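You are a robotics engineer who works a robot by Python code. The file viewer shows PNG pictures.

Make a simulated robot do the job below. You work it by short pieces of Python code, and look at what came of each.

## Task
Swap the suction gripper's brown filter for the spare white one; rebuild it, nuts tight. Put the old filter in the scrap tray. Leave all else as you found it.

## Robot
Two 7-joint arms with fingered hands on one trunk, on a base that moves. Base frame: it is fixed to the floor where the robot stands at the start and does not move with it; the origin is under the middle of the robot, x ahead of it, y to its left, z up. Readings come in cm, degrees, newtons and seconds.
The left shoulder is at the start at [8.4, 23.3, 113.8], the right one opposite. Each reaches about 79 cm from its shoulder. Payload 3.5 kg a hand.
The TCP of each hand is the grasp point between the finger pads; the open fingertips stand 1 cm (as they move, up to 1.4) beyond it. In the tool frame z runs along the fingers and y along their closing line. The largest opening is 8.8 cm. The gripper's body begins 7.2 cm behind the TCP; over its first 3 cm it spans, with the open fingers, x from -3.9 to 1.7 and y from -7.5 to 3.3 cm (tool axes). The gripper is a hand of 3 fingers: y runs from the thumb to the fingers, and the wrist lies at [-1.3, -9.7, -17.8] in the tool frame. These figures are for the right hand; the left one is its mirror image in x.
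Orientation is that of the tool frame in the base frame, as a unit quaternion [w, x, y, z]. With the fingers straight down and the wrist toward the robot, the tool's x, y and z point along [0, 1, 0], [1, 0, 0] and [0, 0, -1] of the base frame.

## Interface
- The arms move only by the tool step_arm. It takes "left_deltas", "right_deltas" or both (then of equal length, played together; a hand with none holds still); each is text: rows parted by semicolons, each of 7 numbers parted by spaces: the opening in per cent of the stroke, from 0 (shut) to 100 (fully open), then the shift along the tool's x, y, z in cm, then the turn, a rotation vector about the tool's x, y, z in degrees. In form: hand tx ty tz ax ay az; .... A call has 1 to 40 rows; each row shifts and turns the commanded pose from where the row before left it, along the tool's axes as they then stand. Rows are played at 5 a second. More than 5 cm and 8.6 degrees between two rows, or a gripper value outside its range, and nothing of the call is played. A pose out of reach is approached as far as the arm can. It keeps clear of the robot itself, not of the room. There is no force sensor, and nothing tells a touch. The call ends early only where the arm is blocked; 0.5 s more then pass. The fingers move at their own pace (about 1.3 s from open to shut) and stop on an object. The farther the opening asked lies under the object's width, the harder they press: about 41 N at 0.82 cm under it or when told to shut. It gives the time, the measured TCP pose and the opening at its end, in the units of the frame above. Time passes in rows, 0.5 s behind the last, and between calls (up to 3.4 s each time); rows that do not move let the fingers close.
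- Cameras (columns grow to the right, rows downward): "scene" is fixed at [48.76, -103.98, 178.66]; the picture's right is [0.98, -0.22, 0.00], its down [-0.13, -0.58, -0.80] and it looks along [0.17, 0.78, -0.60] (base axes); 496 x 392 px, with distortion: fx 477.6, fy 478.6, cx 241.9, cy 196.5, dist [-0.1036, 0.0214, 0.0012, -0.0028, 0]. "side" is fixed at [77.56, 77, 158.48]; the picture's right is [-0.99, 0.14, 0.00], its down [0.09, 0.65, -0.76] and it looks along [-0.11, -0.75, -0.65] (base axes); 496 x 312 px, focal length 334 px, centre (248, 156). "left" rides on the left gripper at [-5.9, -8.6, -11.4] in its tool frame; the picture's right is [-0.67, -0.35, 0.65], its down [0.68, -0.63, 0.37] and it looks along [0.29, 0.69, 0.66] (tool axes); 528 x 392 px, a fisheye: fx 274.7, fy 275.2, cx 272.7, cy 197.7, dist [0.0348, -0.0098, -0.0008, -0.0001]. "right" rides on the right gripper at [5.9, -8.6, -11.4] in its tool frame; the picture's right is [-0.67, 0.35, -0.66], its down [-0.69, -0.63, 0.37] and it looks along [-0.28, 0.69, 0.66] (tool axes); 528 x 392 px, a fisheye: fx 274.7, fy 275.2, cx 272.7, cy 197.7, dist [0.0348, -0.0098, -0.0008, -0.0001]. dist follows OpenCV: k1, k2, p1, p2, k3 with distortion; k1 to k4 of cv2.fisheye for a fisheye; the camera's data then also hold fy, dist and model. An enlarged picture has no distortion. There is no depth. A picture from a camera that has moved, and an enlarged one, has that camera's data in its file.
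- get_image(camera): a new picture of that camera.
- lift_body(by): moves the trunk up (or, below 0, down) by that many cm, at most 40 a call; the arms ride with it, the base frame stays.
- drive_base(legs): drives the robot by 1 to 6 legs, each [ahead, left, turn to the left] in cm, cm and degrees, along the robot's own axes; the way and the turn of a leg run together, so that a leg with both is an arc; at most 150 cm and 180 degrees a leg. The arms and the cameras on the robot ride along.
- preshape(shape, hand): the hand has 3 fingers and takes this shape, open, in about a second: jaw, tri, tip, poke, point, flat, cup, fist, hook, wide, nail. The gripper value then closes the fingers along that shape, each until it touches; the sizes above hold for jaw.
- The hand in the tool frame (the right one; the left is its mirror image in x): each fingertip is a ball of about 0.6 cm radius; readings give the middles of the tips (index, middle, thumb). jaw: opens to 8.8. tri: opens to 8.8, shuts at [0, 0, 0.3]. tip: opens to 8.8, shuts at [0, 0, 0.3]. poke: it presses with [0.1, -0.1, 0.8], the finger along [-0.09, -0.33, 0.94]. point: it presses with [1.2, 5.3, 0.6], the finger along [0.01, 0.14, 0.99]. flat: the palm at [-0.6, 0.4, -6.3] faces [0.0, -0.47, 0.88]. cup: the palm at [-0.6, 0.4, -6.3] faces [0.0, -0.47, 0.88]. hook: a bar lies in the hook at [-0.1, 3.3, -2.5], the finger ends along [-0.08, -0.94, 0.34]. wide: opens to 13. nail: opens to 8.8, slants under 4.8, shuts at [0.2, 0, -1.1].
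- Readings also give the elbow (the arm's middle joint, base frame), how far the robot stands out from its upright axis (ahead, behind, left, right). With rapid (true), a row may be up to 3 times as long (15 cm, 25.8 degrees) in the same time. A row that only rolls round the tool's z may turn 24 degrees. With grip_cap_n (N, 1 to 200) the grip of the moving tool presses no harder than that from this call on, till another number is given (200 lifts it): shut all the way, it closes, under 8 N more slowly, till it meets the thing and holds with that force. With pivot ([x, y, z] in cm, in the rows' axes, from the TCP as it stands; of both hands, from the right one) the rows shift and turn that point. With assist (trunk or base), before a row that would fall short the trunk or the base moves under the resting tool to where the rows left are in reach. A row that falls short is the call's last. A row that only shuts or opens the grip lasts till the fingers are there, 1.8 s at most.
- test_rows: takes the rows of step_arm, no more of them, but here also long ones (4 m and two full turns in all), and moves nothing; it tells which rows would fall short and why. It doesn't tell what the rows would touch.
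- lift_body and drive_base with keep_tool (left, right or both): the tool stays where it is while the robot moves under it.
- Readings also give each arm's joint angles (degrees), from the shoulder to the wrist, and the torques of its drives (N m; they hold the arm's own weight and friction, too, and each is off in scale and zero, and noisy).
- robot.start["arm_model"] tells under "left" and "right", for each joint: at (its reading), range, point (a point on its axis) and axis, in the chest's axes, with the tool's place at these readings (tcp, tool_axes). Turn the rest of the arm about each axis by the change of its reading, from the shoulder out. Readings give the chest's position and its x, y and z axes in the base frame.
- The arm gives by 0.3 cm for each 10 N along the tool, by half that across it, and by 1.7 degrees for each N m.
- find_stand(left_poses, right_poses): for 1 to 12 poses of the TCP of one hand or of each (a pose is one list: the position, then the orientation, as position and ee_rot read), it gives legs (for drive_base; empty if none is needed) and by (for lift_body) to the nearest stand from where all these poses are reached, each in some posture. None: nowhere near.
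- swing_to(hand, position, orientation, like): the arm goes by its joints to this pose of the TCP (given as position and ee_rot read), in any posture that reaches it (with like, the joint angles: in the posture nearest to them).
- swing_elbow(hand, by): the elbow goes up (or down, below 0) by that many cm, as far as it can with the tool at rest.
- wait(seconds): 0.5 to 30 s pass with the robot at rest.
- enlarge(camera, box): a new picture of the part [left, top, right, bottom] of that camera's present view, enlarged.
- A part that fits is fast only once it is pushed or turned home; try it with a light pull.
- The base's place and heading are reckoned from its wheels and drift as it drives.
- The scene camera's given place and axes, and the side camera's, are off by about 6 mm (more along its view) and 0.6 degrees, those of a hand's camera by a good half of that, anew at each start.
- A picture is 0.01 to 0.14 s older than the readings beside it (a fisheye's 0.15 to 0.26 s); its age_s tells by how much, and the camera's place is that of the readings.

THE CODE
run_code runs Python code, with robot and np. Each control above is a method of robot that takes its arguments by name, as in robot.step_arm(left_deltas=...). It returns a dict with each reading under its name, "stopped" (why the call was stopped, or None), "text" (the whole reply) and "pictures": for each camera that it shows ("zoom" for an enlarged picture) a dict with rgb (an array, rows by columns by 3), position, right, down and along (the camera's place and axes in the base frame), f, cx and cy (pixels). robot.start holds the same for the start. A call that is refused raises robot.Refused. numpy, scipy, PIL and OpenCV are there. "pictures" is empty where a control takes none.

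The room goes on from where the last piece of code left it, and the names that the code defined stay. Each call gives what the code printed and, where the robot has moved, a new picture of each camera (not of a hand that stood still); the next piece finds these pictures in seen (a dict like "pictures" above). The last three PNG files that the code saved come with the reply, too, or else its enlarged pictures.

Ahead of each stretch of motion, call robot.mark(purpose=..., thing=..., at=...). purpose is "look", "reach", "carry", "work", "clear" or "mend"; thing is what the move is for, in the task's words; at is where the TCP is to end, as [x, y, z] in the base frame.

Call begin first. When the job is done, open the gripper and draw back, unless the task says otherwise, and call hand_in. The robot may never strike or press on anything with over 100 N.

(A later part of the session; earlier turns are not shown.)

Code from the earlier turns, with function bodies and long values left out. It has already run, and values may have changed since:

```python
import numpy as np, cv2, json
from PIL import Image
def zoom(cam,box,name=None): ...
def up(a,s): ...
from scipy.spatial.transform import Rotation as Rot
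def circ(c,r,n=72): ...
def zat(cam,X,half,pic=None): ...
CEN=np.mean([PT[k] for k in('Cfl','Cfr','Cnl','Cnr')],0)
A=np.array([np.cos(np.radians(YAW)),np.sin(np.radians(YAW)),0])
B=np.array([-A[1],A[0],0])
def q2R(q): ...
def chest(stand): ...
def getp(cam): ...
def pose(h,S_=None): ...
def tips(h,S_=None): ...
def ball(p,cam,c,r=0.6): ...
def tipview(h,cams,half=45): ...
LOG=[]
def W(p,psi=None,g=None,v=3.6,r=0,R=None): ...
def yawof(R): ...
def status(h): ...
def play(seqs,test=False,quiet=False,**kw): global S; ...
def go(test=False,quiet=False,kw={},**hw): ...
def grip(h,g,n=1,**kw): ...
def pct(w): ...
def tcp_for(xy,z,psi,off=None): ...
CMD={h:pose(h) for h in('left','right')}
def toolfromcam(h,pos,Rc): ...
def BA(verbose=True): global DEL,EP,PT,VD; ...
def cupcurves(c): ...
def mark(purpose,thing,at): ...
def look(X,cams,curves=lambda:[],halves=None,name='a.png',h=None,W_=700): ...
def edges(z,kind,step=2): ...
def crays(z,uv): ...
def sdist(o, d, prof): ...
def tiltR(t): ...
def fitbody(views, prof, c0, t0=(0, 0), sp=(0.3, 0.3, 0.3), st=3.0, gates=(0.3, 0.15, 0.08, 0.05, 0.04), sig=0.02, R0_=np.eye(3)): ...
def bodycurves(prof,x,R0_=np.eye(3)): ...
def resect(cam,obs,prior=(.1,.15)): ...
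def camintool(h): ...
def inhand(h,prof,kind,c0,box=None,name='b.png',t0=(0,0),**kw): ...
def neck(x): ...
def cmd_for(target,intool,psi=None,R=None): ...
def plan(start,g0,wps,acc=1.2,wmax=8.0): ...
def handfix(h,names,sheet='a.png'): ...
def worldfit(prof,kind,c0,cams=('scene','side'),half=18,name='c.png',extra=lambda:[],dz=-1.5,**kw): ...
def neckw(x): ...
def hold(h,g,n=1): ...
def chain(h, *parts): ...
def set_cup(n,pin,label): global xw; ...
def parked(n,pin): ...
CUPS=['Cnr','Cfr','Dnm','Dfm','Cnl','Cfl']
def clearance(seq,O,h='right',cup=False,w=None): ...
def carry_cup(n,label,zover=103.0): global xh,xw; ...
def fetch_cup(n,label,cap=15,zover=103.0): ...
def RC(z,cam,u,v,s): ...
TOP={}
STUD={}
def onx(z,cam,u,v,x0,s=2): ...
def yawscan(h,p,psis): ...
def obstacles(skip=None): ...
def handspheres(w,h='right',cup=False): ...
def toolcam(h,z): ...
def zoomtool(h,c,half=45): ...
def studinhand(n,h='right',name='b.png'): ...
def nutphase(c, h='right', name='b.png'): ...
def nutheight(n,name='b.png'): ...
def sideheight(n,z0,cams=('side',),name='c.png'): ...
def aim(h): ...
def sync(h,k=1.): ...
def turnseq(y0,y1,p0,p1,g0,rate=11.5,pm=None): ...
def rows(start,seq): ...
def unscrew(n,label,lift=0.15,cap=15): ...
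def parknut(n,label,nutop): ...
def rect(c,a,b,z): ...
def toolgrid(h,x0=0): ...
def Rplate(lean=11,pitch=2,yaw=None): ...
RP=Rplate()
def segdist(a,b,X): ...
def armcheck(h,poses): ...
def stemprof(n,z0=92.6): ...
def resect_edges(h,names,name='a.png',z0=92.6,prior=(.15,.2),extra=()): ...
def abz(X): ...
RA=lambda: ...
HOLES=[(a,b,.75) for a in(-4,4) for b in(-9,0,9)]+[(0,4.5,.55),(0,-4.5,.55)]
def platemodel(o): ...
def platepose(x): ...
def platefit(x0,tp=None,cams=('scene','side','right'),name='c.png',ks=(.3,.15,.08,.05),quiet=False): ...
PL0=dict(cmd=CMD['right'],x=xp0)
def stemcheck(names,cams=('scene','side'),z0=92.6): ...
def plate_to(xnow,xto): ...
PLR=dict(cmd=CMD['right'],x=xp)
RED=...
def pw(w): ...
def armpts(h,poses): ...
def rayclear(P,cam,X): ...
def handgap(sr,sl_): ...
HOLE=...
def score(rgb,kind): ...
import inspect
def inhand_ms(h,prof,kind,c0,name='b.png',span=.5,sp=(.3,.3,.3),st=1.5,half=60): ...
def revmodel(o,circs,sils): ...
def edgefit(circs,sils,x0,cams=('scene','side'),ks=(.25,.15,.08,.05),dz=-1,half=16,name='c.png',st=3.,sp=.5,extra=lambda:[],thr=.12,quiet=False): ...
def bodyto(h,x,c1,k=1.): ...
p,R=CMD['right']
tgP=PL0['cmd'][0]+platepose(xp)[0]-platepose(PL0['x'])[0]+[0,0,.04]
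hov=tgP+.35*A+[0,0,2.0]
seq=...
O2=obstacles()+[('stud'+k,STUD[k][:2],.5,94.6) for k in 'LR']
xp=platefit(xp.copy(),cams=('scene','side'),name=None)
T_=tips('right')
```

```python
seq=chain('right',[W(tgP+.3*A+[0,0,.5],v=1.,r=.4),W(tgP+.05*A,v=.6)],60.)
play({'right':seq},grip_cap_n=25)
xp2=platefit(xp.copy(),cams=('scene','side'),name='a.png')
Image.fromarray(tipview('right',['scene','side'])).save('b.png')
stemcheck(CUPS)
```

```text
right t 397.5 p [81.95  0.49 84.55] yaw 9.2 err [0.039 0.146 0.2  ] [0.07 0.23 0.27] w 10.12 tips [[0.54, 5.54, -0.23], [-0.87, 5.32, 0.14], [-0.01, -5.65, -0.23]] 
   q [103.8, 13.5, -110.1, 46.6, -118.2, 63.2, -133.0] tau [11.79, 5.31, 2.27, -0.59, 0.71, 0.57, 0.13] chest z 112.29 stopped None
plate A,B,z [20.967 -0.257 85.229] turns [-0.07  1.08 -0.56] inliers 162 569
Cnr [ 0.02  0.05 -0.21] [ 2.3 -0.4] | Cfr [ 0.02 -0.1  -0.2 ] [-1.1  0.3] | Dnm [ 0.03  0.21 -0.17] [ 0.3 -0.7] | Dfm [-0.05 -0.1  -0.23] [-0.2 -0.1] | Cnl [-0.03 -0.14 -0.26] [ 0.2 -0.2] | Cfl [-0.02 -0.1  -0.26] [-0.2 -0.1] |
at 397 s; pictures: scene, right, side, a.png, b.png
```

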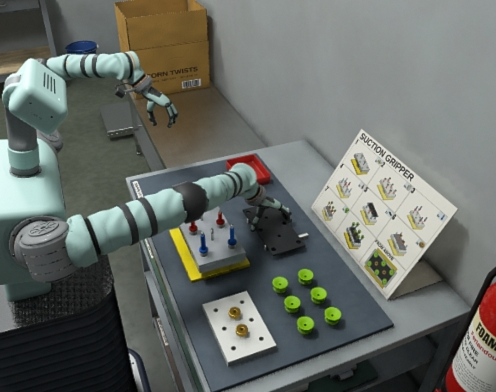

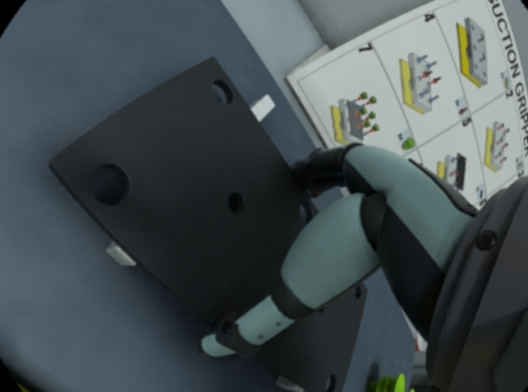

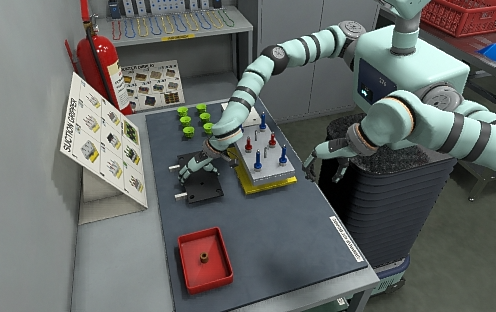

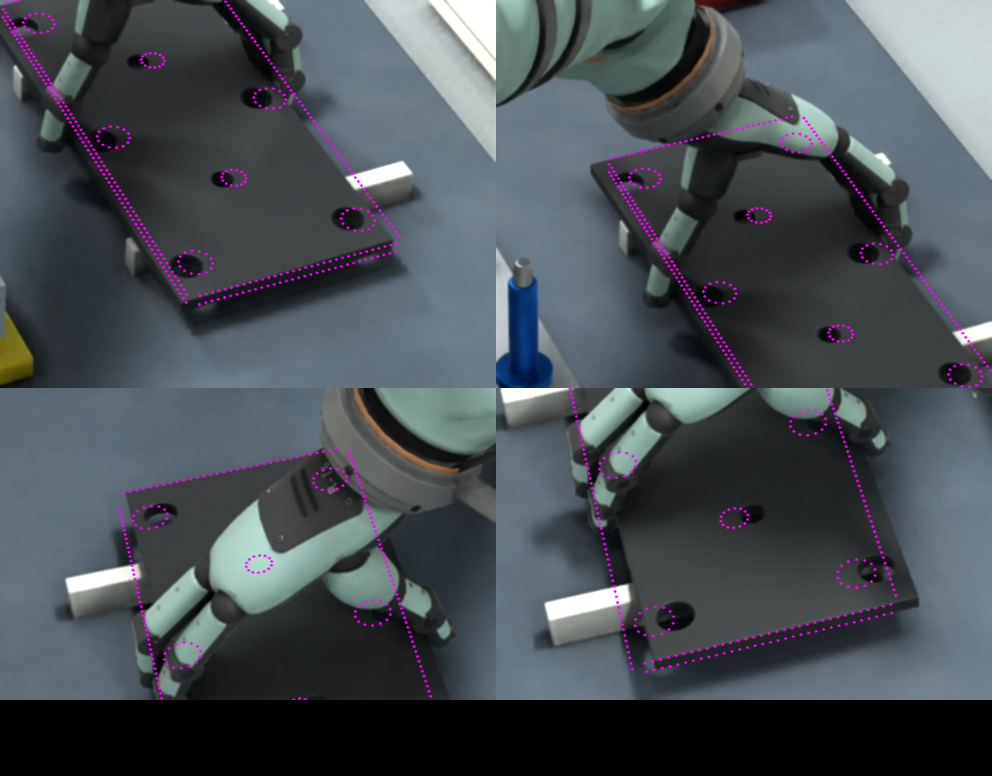

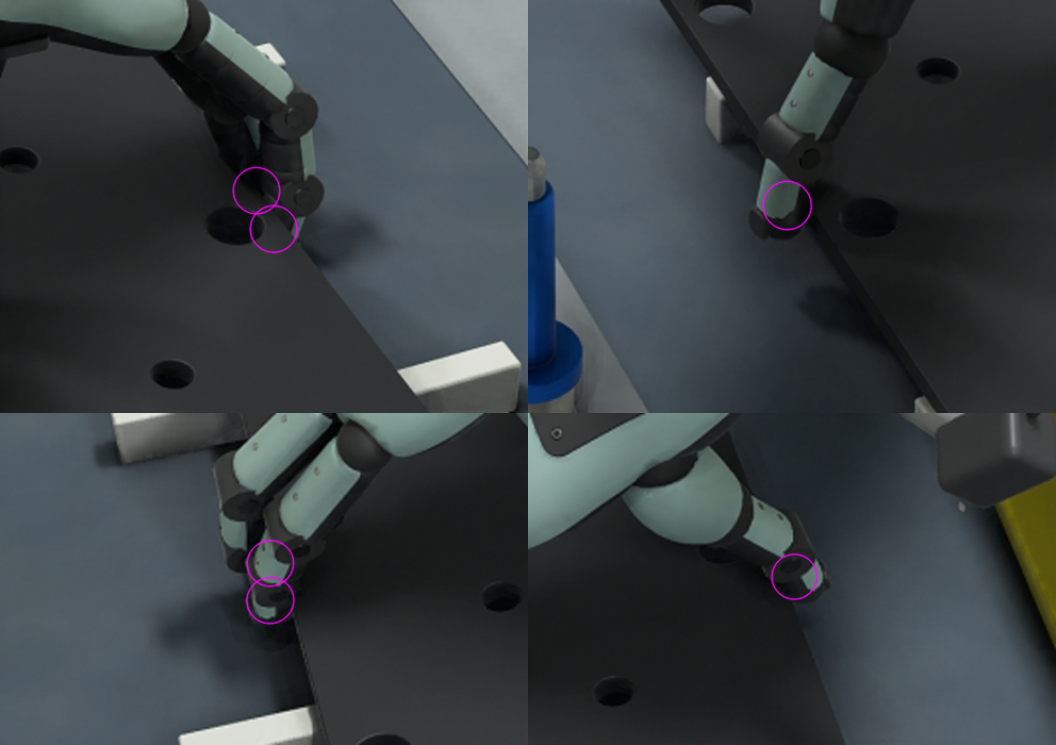

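```python
x0=xp.copy(); x0[0]-=.75; x0[5]=1.0
xp2=platefit(x0,cams=('scene','side'),name='a.png',ks=(.5,.3,.15,.08,.05))
c,Rp=platepose(xp2); print([(Rp.T@(t-c)).round(2) for t in tips('right')], Rp.T@(CMD['right'][0]-c), aim('right')-CMD['right'][0])
ims=[zoom('right',[170,290,290,390])['rgb'],zoom('right',[270,120,370,220])['rgb']]
T_=tips('right')
ims+= [zat('scene',T_[2]+[0,0,.8],14)['rgb'],zat('side',T_[2]+[0,0,.8],12)['rgb']]
ims=[cv2.resize(np.clip((i/255.)**.6*255,0,255).astype(np.uint8),(600,int(600*i.shape[0]/i.shape[1]))) for i in ims]; ims=[cv2.copyMakeBorder(i,0,600-i.shape[0],0,0,cv2.BORDER_CONSTANT) for i in ims]
Image.fromarray(np.vstack([np.hstack(ims[:2]),np.hstack(ims[2:])])).save('b.png')
```

```text
plate A,B,z [20.329 -0.223 85.285] turns [-0.02  0.1   0.59] inliers 430 975
[array([ 5.66,  1.91, -0.81]), array([ 5.42,  0.46, -0.9 ]), array([-5.52,  1.51, -0.3 ])] [ 0.049  1.271 -0.934] [-0.111  0.077 -0.117]
at 397 s; pictures: scene, side, a.png, b.png
```

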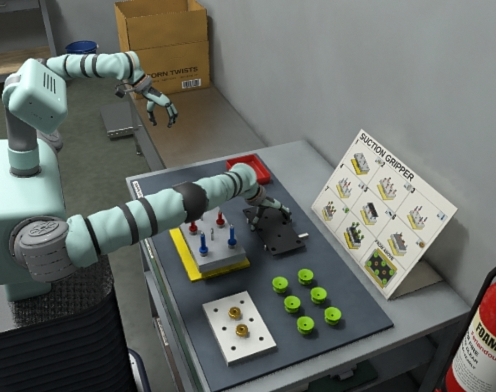

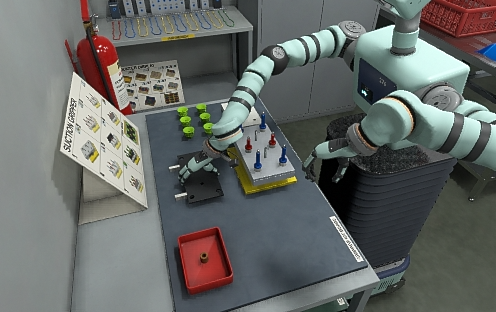

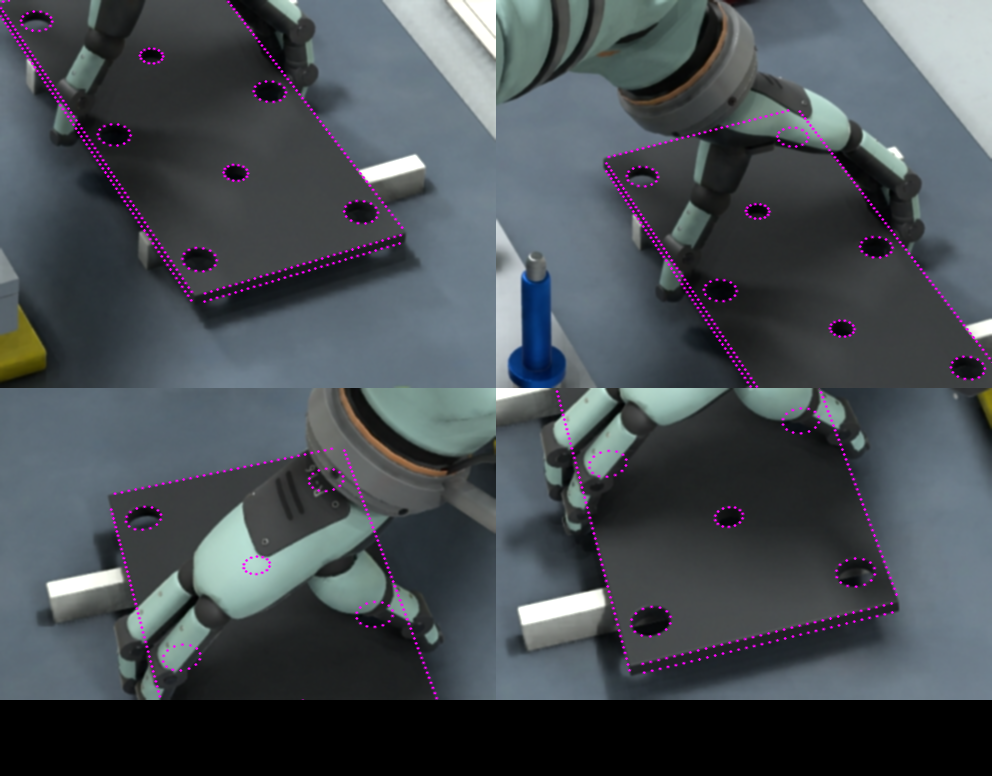

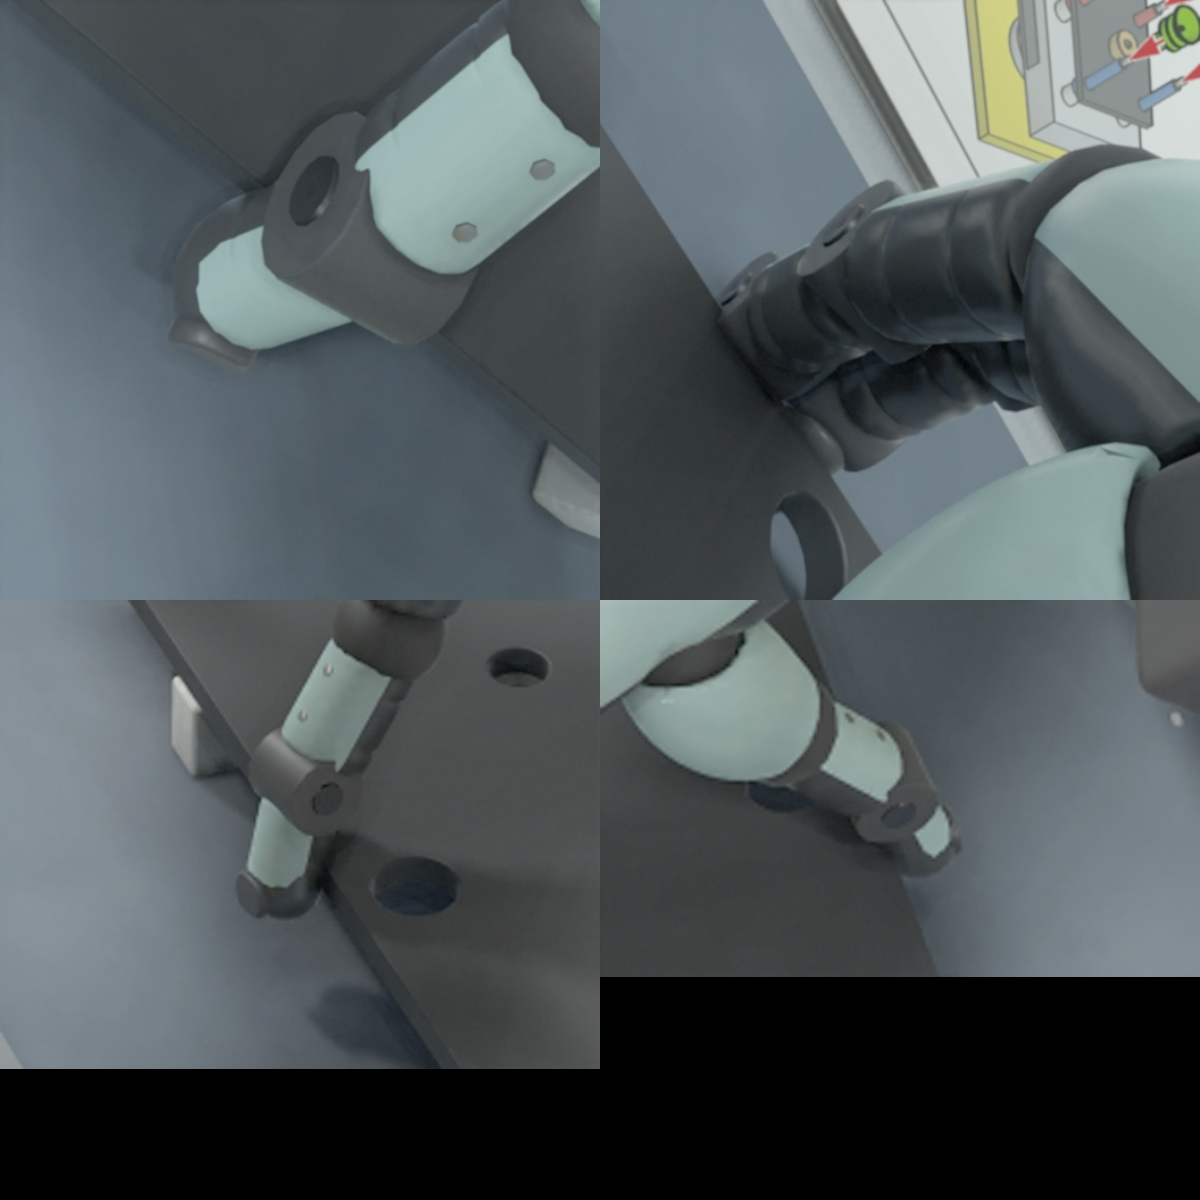

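```python
p,R=CMD['right']
XH=np.array([0.,0.,93.09,0,0,0])
mark('carry','black plate back onto the head',platepose(XH)[0]+(p-platepose(xp2)[0]))
go(right=[W(p+[0,0,1.5],v=.5)])
x0=xp2.copy(); x0[2]+=1.3; x0[3]+=2
xp3=platefit(x0,cams=('scene','side'),name='a.png',ks=(.6,.4,.25,.15,.08,.05))
c,Rp=platepose(xp3); print([(Rp.T@(t-c)).round(2) for t in tips('right')], Rp.T@(CMD['right'][0]-c), aim('right')-CMD['right'][0])
```

```text
right t 398.4 p [81.91  0.29 85.76] yaw 9.0 err [-0.001 -0.054 -0.09 ] [-0.16  0.12  0.12] w 9.92 tips [[0.53, 5.51, -0.11], [-0.87, 5.32, 0.14], [0.07, -5.8, -0.21]] 
   q [105.5, 15.0, -110.1, 49.0, -117.8, 64.3, -133.0] tau [15.56, 7.73, 3.19, -4.35, -0.36, -0.08, 0.09] chest z 112.31 stopped None
plate A,B,z [20.102 -0.215 86.535] turns [-2.35 -0.16 -0.26] inliers 478 969
[array([ 5.75,  1.79, -0.92]), array([ 5.56,  0.37, -0.94]), array([-5.54,  1.34, -0.3 ])] [ 0.254  1.291 -0.633] [-0.081  0.073 -0.136]
at 398 s; pictures: scene, right, side, a.png
```

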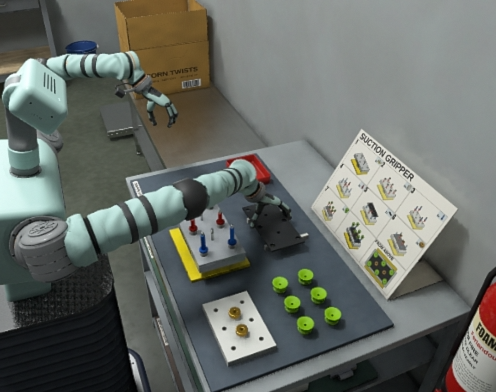

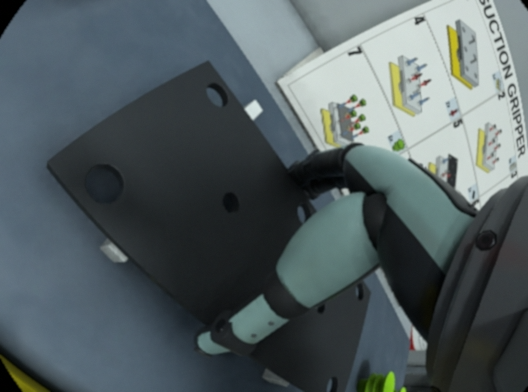

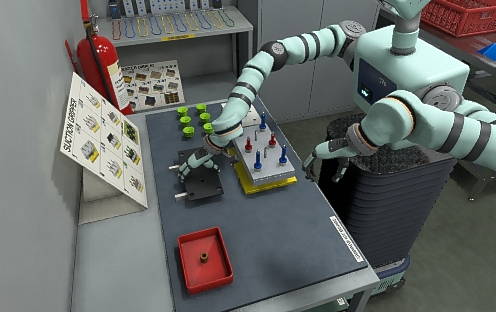

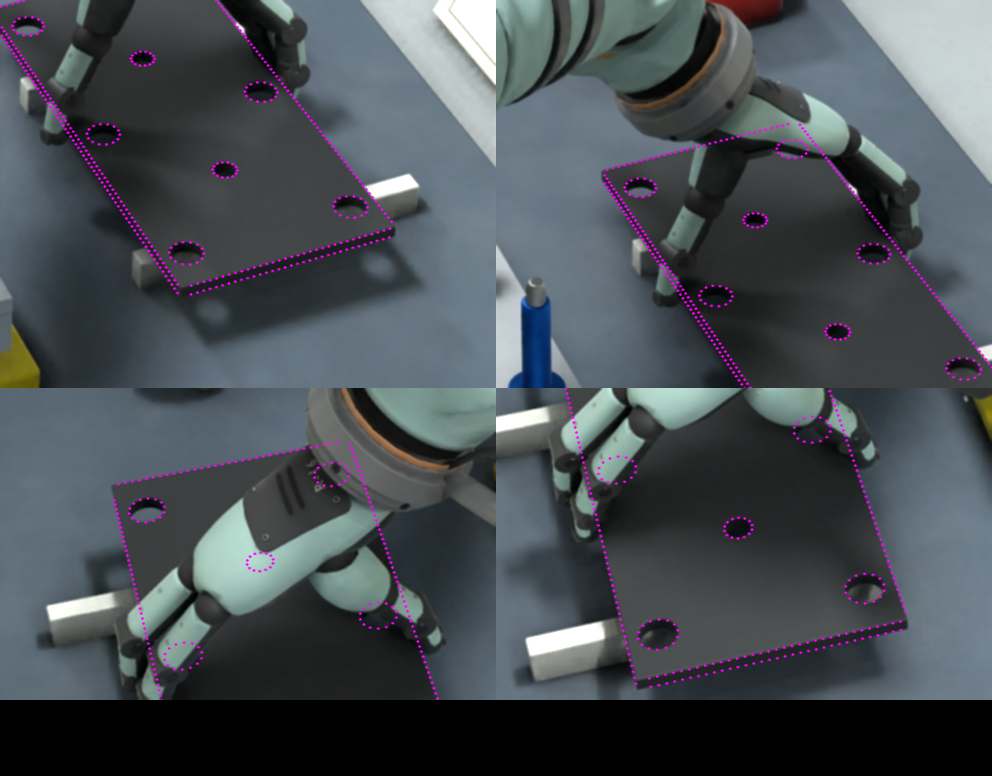

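```python
S=robot.wait(seconds=1.5); status('right')
xp4=platefit(xp3.copy(),cams=('scene','side'),name=None,ks=(.2,.15,.08,.05))
print(HOLES)
import io,contextlib
def stemtop(n,cams=('scene','side'),name=None):
    red=n[0]=='D'; L_=3.5 if red else 5.3
    circs=[(1.2,.02,'near'),(1.2,.48,'far')]; sils=[(.6,.9,L_-.15),(.4,L_+.1,L_+.5)]
    return edgefit(circs,sils,[*TOP[n][:2],91.99],cams=cams,dz=L_/2,half=18,name=name,ks=(.25,.15,.08,.05),quiet=True,st=1.)
ST={}
for n in CUPS:
    x=stemtop(n,name='c.png' if n=='Dnm' else ('b.png' if n=='Cfl' else None)); ST[n]=x[:3]+tiltR(x[3:])@[0,0,TOP[n][2]-91.99]; d=ST[n]-CEN; print(n,x[:3].round(3),np.degrees(x[3:]).round(1),'top A,B %.2f %.2f'%(d@A,d@B))
for k in 'LR': d=STUD[k]-CEN; print(k,'%.2f %.2f'%(d@A,d@B))
```

```text
right t 399.9 p [81.93  0.28 85.76] yaw 9.0 err [ 0.019 -0.064 -0.09 ] [-0.09  0.2   0.11] w 9.87 tips [[0.53, 5.51, -0.11], [-0.87, 5.3, 0.2], [0.02, -5.77, -0.23]] 
   q [105.5, 15.0, -110.1, 49.0, -117.8, 64.3, -133.1] tau [15.49, 7.83, 3.09, -3.88, -0.43, -0.17, 0.1] chest z 112.31 stopped None
plate A,B,z [20.161 -0.284 86.532] turns [-2.2  -0.04  0.35] inliers 515 972
[(-4, -9, 0.75), (-4, 0, 0.75), (-4, 9, 0.75), (4, -9, 0.75), (4, 0, 0.75), (4, 9, 0.75), (0, 4.5, 0.55), (0, -4.5, 0.55)]
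Cnr [ 59.481 -13.53   92.01 ] [-1.2  0.2] top A,B -3.97 -8.91
Cfr [ 67.376 -12.236  91.983] [-1.5  0.2] top A,B 4.04 -8.87
Dnm [58.089 -4.497 92.009] [ 0.5 -0.4] top A,B -3.96 0.07
Dfm [65.893 -3.347 92.014] [ 0.1 -0. ] top A,B 3.96 -0.02
Cnl [56.518  4.022 91.783] [ 1.4 -0.5] top A,B -4.18 8.62
Cfl [64.465  5.52  91.961] [ 1.4 -0.4] top A,B 3.92 8.83
L -0.00 4.49
R -0.01 -4.51
at 400 s; pictures: scene, side, c.png, b.png
```

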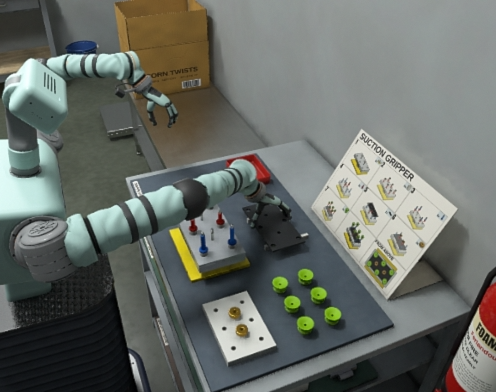

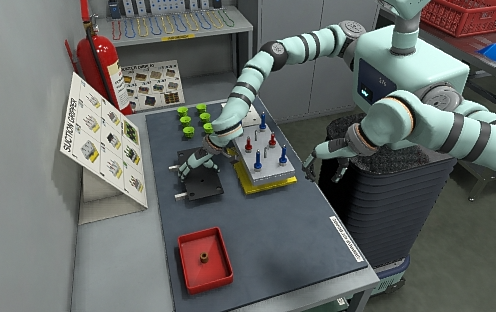

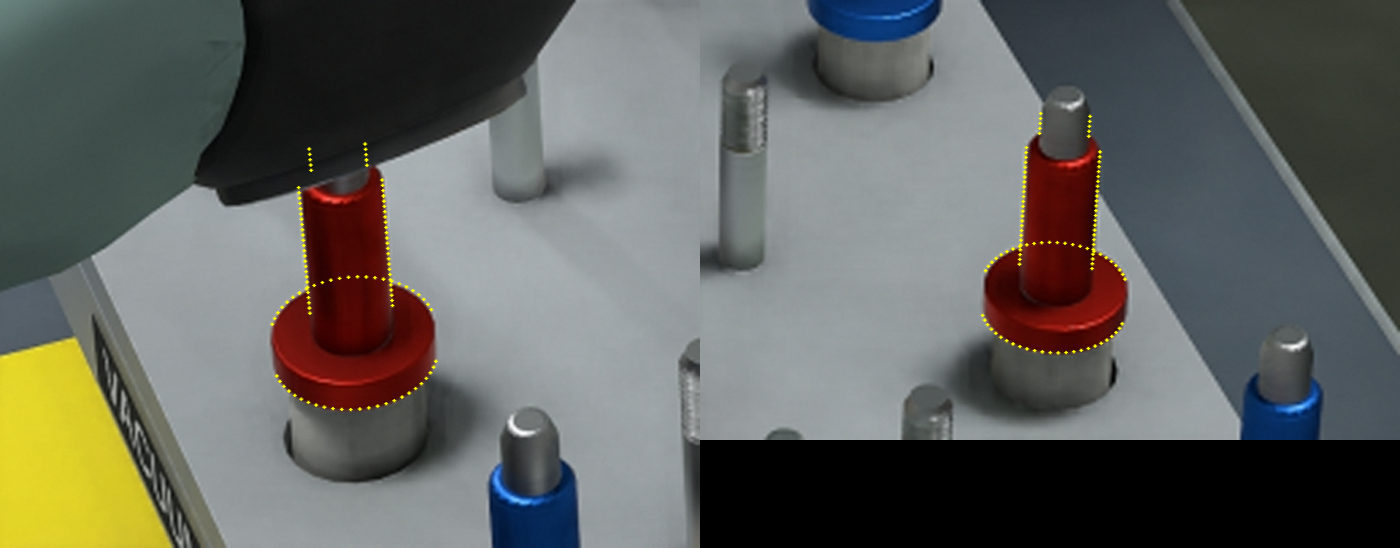

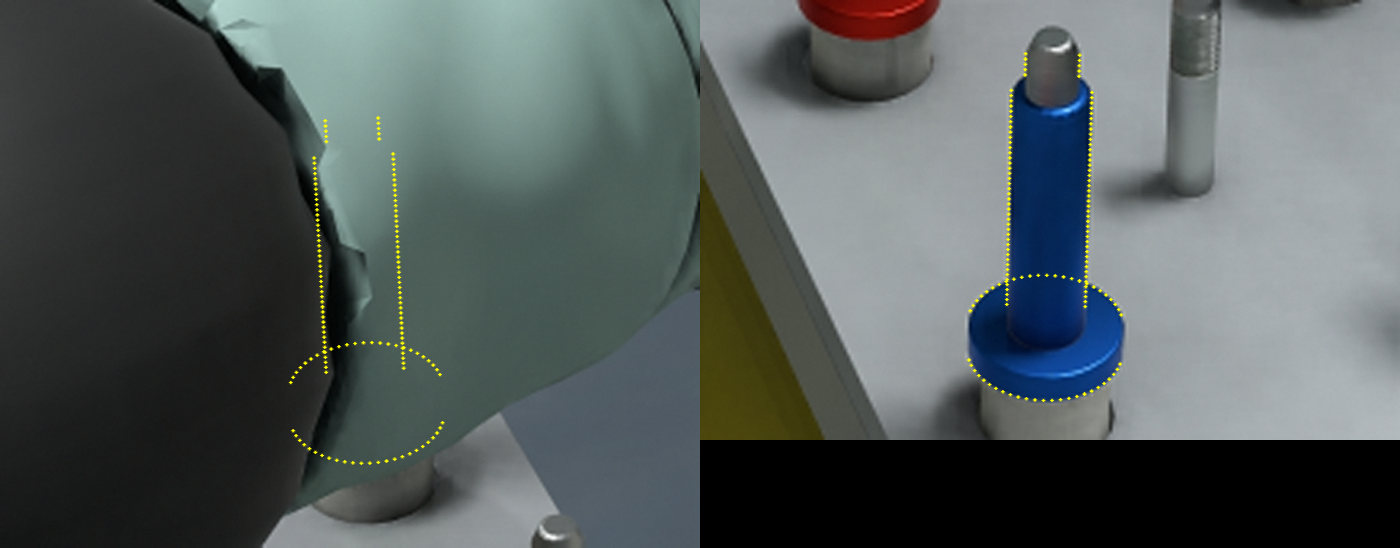

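```python
def PX(a,b,z): return np.array([a,b,z,0,0,0.])
w=[plate_to(xp4,x) for x in (PX(19.5,-.2,100.8),PX(0,0,100.8),PX(0,0,99.45))]
seq=plan(CMD['right'],60.,[W(w[0][0],R=w[0][1],v=2.6,r=(6,6)),W(w[1][0],R=w[1][1],v=2.6,r=(2.5,1.)),W(w[2][0],R=w[2][1],v=.8)],acc=.7)
print(len(seq)); print(abz([s[0] for s in seq]).T)
play({'right':seq},test=True)
play({'right':seq})
xp5=platefit(PX(0,0,99.45),cams=('scene','side'),name='a.png',ks=(.6,.4,.25,.15,.08,.05))
c,Rp=platepose(xp5); print([(Rp.T@(t-c)).round(2) for t in tips('right')], Rp.T@(CMD['right'][0]-c))
```

```text
16
[[ 20.33  20.25  20.15  20.03  19.81  18.82  16.8   14.27  11.68   9.08   6.48   3.97   2.07   0.89   0.27   0.21]
 [  1.05   1.07   1.08   1.1    1.12   1.15   1.18   1.21   1.24   1.27   1.29   1.32   1.34   1.35   1.36   1.36]
 [ 86.7   88.24  90.49  93.08  95.67  98.05  99.63 100.16 100.17 100.17 100.17 100.17 100.15  99.94  99.47  98.82]]
16 rows: every row is in reach
right fingertips at the last pose, as now bent (base frame): [[67.3, -1.2, 98.5], [67.3, -2.7, 98.5], [56.2, -3.4, 99.1]]
right t 403.6 p [61.75 -2.71 98.88] yaw 8.8 err [-0.221 -0.11   0.06 ] [-0.34  0.27  0.24] w 8.4 tips [[0.49, 3.81, 0.49], [-0.9, 3.96, 0.28], [0.04, -2.73, 0.45]] 
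   q [131.3, 37.2, -105.8, 111.7, -123.9, 83.8, -104.0] tau [11.18, 6.13, 3.79, -3.42, -0.21, 0.08, 0.09] chest z 112.27 stopped None
plate A,B,z [ 0.103 -0.061 99.383] turns [ 1.31 -1.85 -1.17] inliers 112 472
[array([ 3.58,  1.77, -1.38]), array([ 3.78,  0.44, -0.93]), array([-2.93,  1.26, -0.78])] [ 0.06   1.406 -0.598]
at 404 s; pictures: scene, right, side, a.png
```

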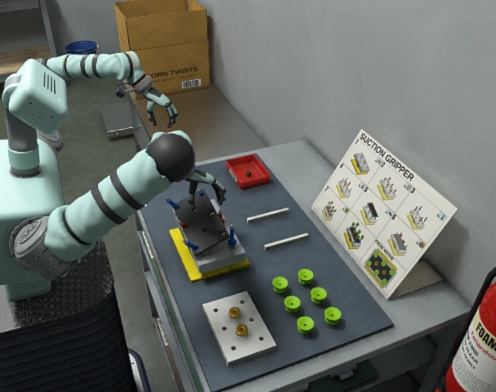

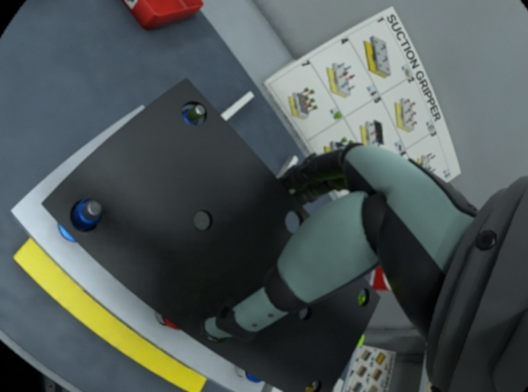

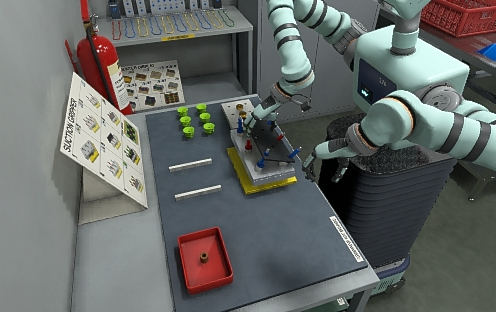

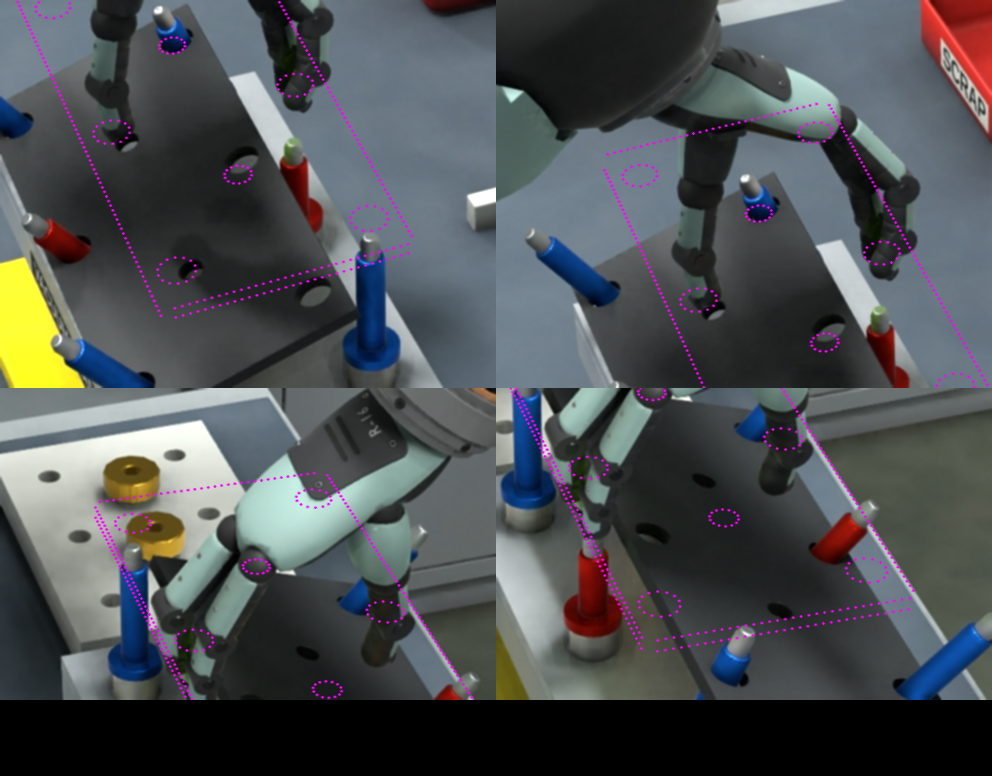

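```python
S=robot.wait(seconds=1.0); status('right')
c=np.array([*CEN[:2],92.])
zs=zat('scene',c,60); zd=zat('side',c,50); pr=getp('right')
def gam(i,g=.7): return np.clip((i/255.)**g*255,0,255).astype(np.uint8)
Image.fromarray(up(gam(zs['rgb']),2.4)).save('a.png'); Image.fromarray(up(gam(zd['rgb']),2.6)).save('b.png'); Image.fromarray(up(gam(pr['rgb']),2.2)).save('c.png')
```

```text
right t 404.6 p [61.72 -2.62 98.76] yaw 8.9 err [-0.251 -0.02  -0.06 ] [-0.08  0.21  0.32] w 8.03 tips [[0.54, 4.47, 0.41], [-0.88, 4.49, 0.4], [0.03, -4.57, 0.27]] 
   q [131.1, 37.3, -105.7, 111.8, -124.2, 83.6, -103.5] tau [10.98, 6.26, 3.92, -2.87, -0.3, 0.14, 0.14] chest z 112.23 stopped None
at 405 s; pictures: scene, right, side, a.png, b.png, c.png
```

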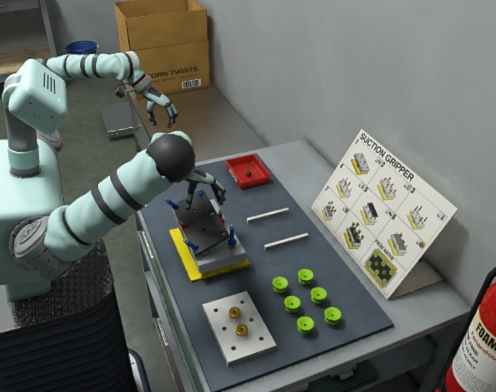

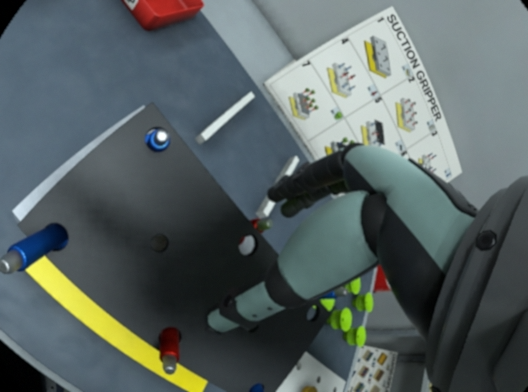

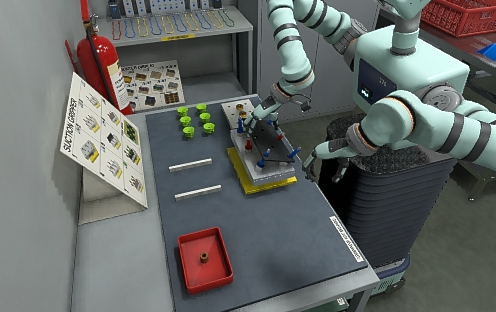

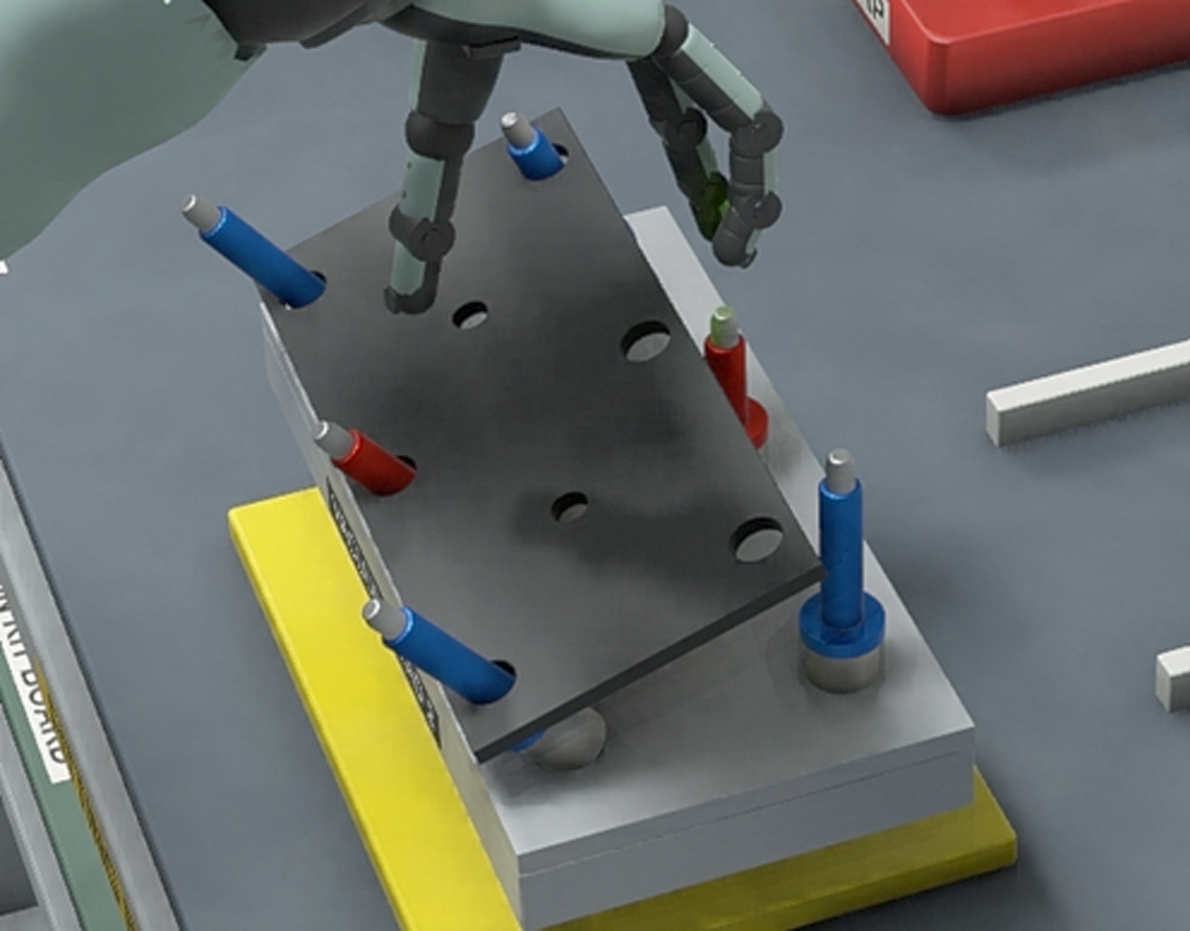

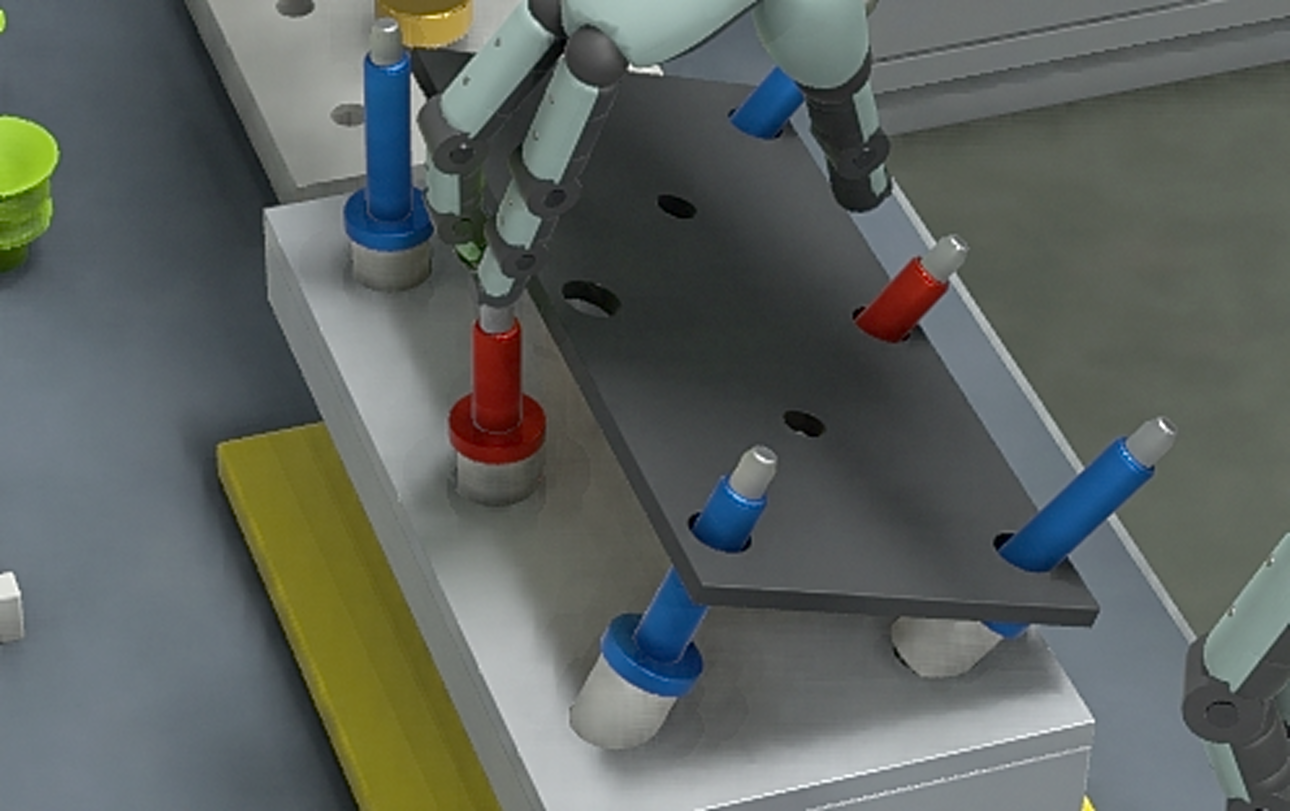

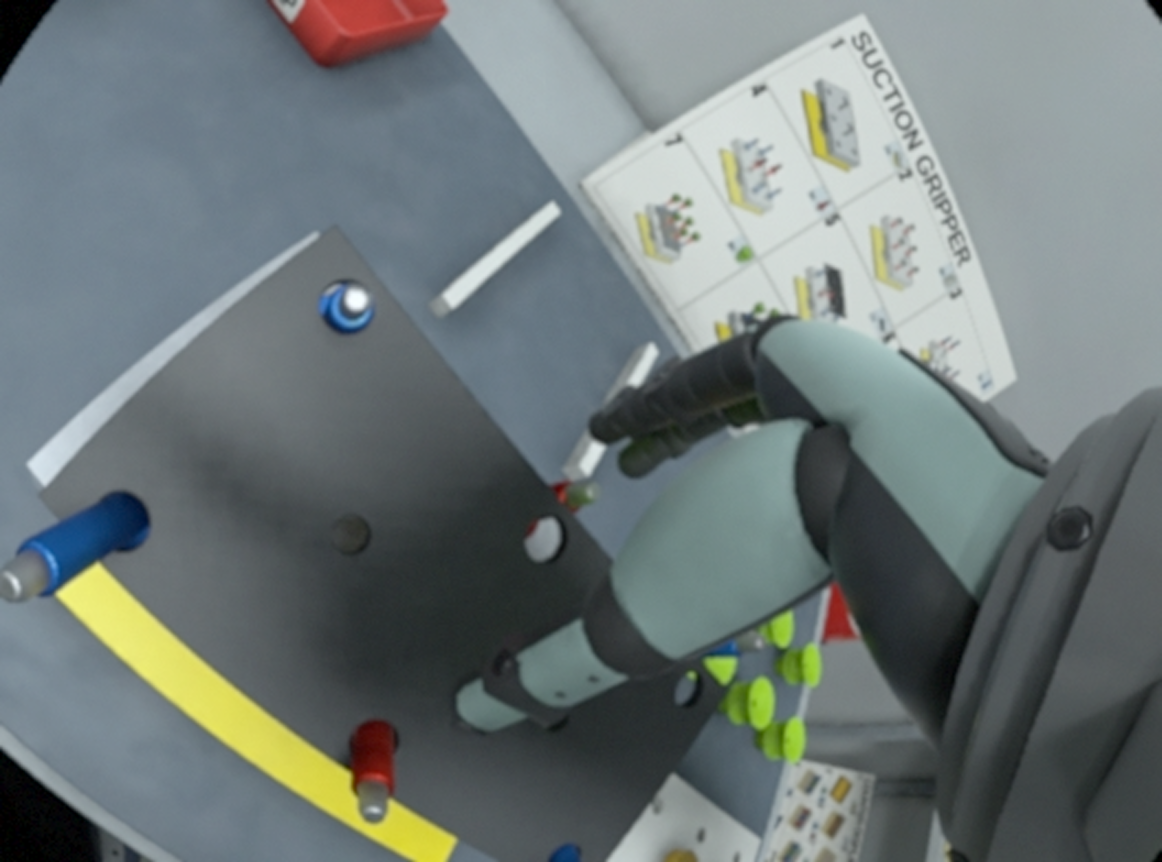

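```python
best=None
for a0,z0,t0 in [(-2.2,94.5,-20),(-2.6,94.2,-22),(-2.0,94.6,-17)]:
    x=platefit(np.array([a0,0,z0,0,t0,0.]),cams=('scene','side'),name=None,ks=(.8,.6,.4,.25,.15,.08,.05))
xq=platefit(x,cams=('scene','side'),name='a.png',ks=(.4,.25,.15,.08,.05))
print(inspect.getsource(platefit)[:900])
```

```text
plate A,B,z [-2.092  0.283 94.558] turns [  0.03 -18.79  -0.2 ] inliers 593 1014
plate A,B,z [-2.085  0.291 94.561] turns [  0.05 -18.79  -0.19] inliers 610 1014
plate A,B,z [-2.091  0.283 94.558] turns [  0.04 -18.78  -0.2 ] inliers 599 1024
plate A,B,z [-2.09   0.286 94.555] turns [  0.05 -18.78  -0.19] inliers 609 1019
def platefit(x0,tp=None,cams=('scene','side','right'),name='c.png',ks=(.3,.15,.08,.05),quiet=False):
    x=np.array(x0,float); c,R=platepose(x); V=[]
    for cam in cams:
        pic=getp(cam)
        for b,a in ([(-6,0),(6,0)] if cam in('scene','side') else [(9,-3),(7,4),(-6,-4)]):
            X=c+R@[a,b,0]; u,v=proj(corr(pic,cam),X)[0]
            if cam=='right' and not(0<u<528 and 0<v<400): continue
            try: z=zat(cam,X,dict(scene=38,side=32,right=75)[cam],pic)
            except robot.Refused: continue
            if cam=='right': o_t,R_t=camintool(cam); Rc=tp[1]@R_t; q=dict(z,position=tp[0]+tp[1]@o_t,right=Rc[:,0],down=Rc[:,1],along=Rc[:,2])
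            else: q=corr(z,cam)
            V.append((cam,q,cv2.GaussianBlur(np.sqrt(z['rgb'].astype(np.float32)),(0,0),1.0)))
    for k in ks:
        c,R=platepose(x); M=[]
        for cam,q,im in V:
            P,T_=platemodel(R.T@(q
at 405 s; pictures: a.png
```

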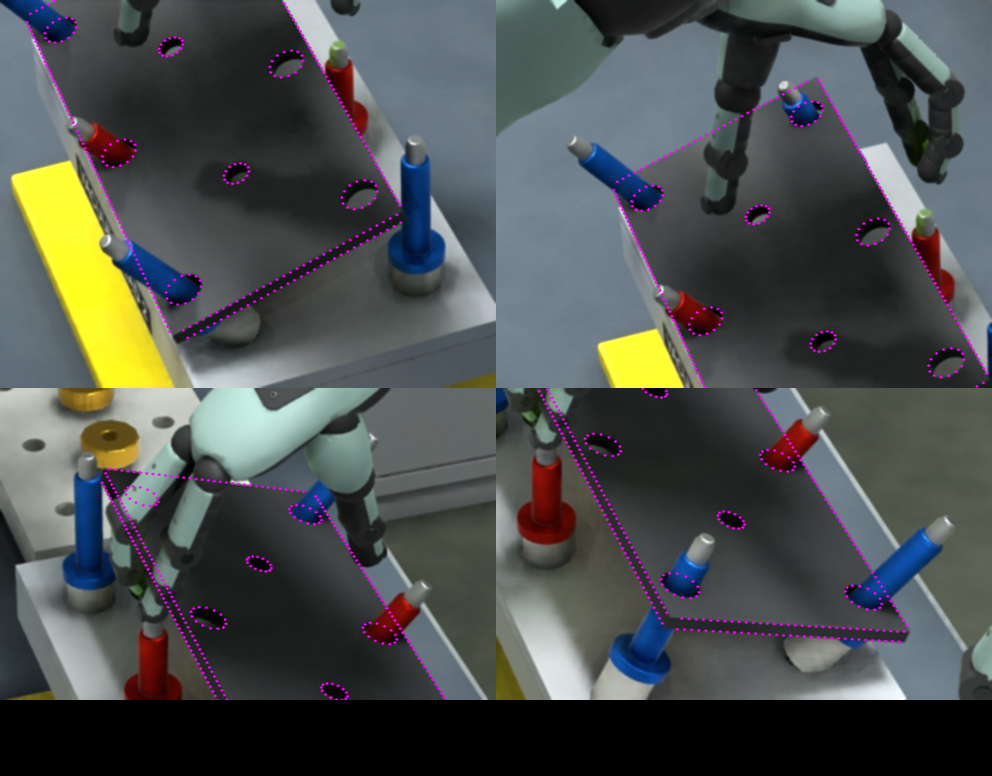

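```python
def ABZ(a,b,z): return CEN*[1,1,0]+a*A+b*B+[0,0,z]
def leanx(th): return Rot.from_rotvec(np.radians(-th)*B).as_rotvec()[:2]
def stemlean(n,a0,z0,th,b0=None,cams=('scene','side'),name='c.png',zlo=1.6,collar=False,ks=(.5,.3,.2,.12,.08,.05)):
    L_=3.5 if n[0]=='D' else 5.3; T_=TOP[n][2]-91.99
    b0=((TOP[n]-CEN)@B) if b0 is None else b0
    circs=[(.56,L_-.03,'far'),(.25,T_,'all')]+([(1.2,.02,'near')] if collar else []); sils=[(.6,zlo,L_-.15),(.4,L_+.2,L_+.5)]
    x0=np.r_[ABZ(a0,b0,z0),leanx(th)]; ax=tiltR(x0[3:])[:,2]
    V=[]
    x=edgefit2(circs,sils,x0,x0[:3]+ax*(T_/2),cams,ks,name)
    ax=tiltR(x[3:])[:,2]; print(n,'collar',abz(x[:3])[0],'lean to me %.1f, to B %.1f'%(np.degrees(np.arctan2(-ax@A,ax[2])),np.degrees(np.arcsin(ax@B))),'top',abz(x[:3]+ax*T_)[0],'foot',abz(x[:3]-2.1*ax)[0]); return x
src=inspect.getsource(edgefit).replace("def edgefit(circs,sils,x0,cams=('scene','side'),ks=(.25,.15,.08,.05),dz=-1,half=16,name='c.png',st=3.,sp=.5,extra=lambda:[],thr=.12,quiet=False):","def edgefit2(circs,sils,x0,cen,cams,ks,name,half=20,st=20.,sp=2.,extra=lambda:[],thr=.12,quiet=True):").replace("x0[:3]+[0,0,dz]","cen")
exec(src)
LE={}
LE['Cnl']=stemlean('Cnl',-5.07,92.15,39,9.1,name='a.png')
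LE['Cnr']=stemlean('Cnr',-5.07,92.15,39,-8.9,name='b.png')
LE['Cfl']=stemlean('Cfl',3.3,92.2,22,9.1,name='c.png',zlo=4.2,collar=True)
```

```text
Cnl collar [-4.95  9.18 91.95] lean to me 38.1, to B 7.4 top [-8.75  9.97 96.81] foot [-3.66  8.91 90.32]
Cnr collar [-5.01 -8.8  91.92] lean to me 38.3, to B 1.6 top [-8.86 -8.62 96.79] foot [-3.71 -8.86 90.27]
Cfl collar [ 3.17  8.9  92.04] lean to me 23.1, to B 2.8 top [ 0.73  9.2  97.77] foot [ 3.99  8.79 90.11]
at 405 s; pictures: a.png, b.png, c.png
```

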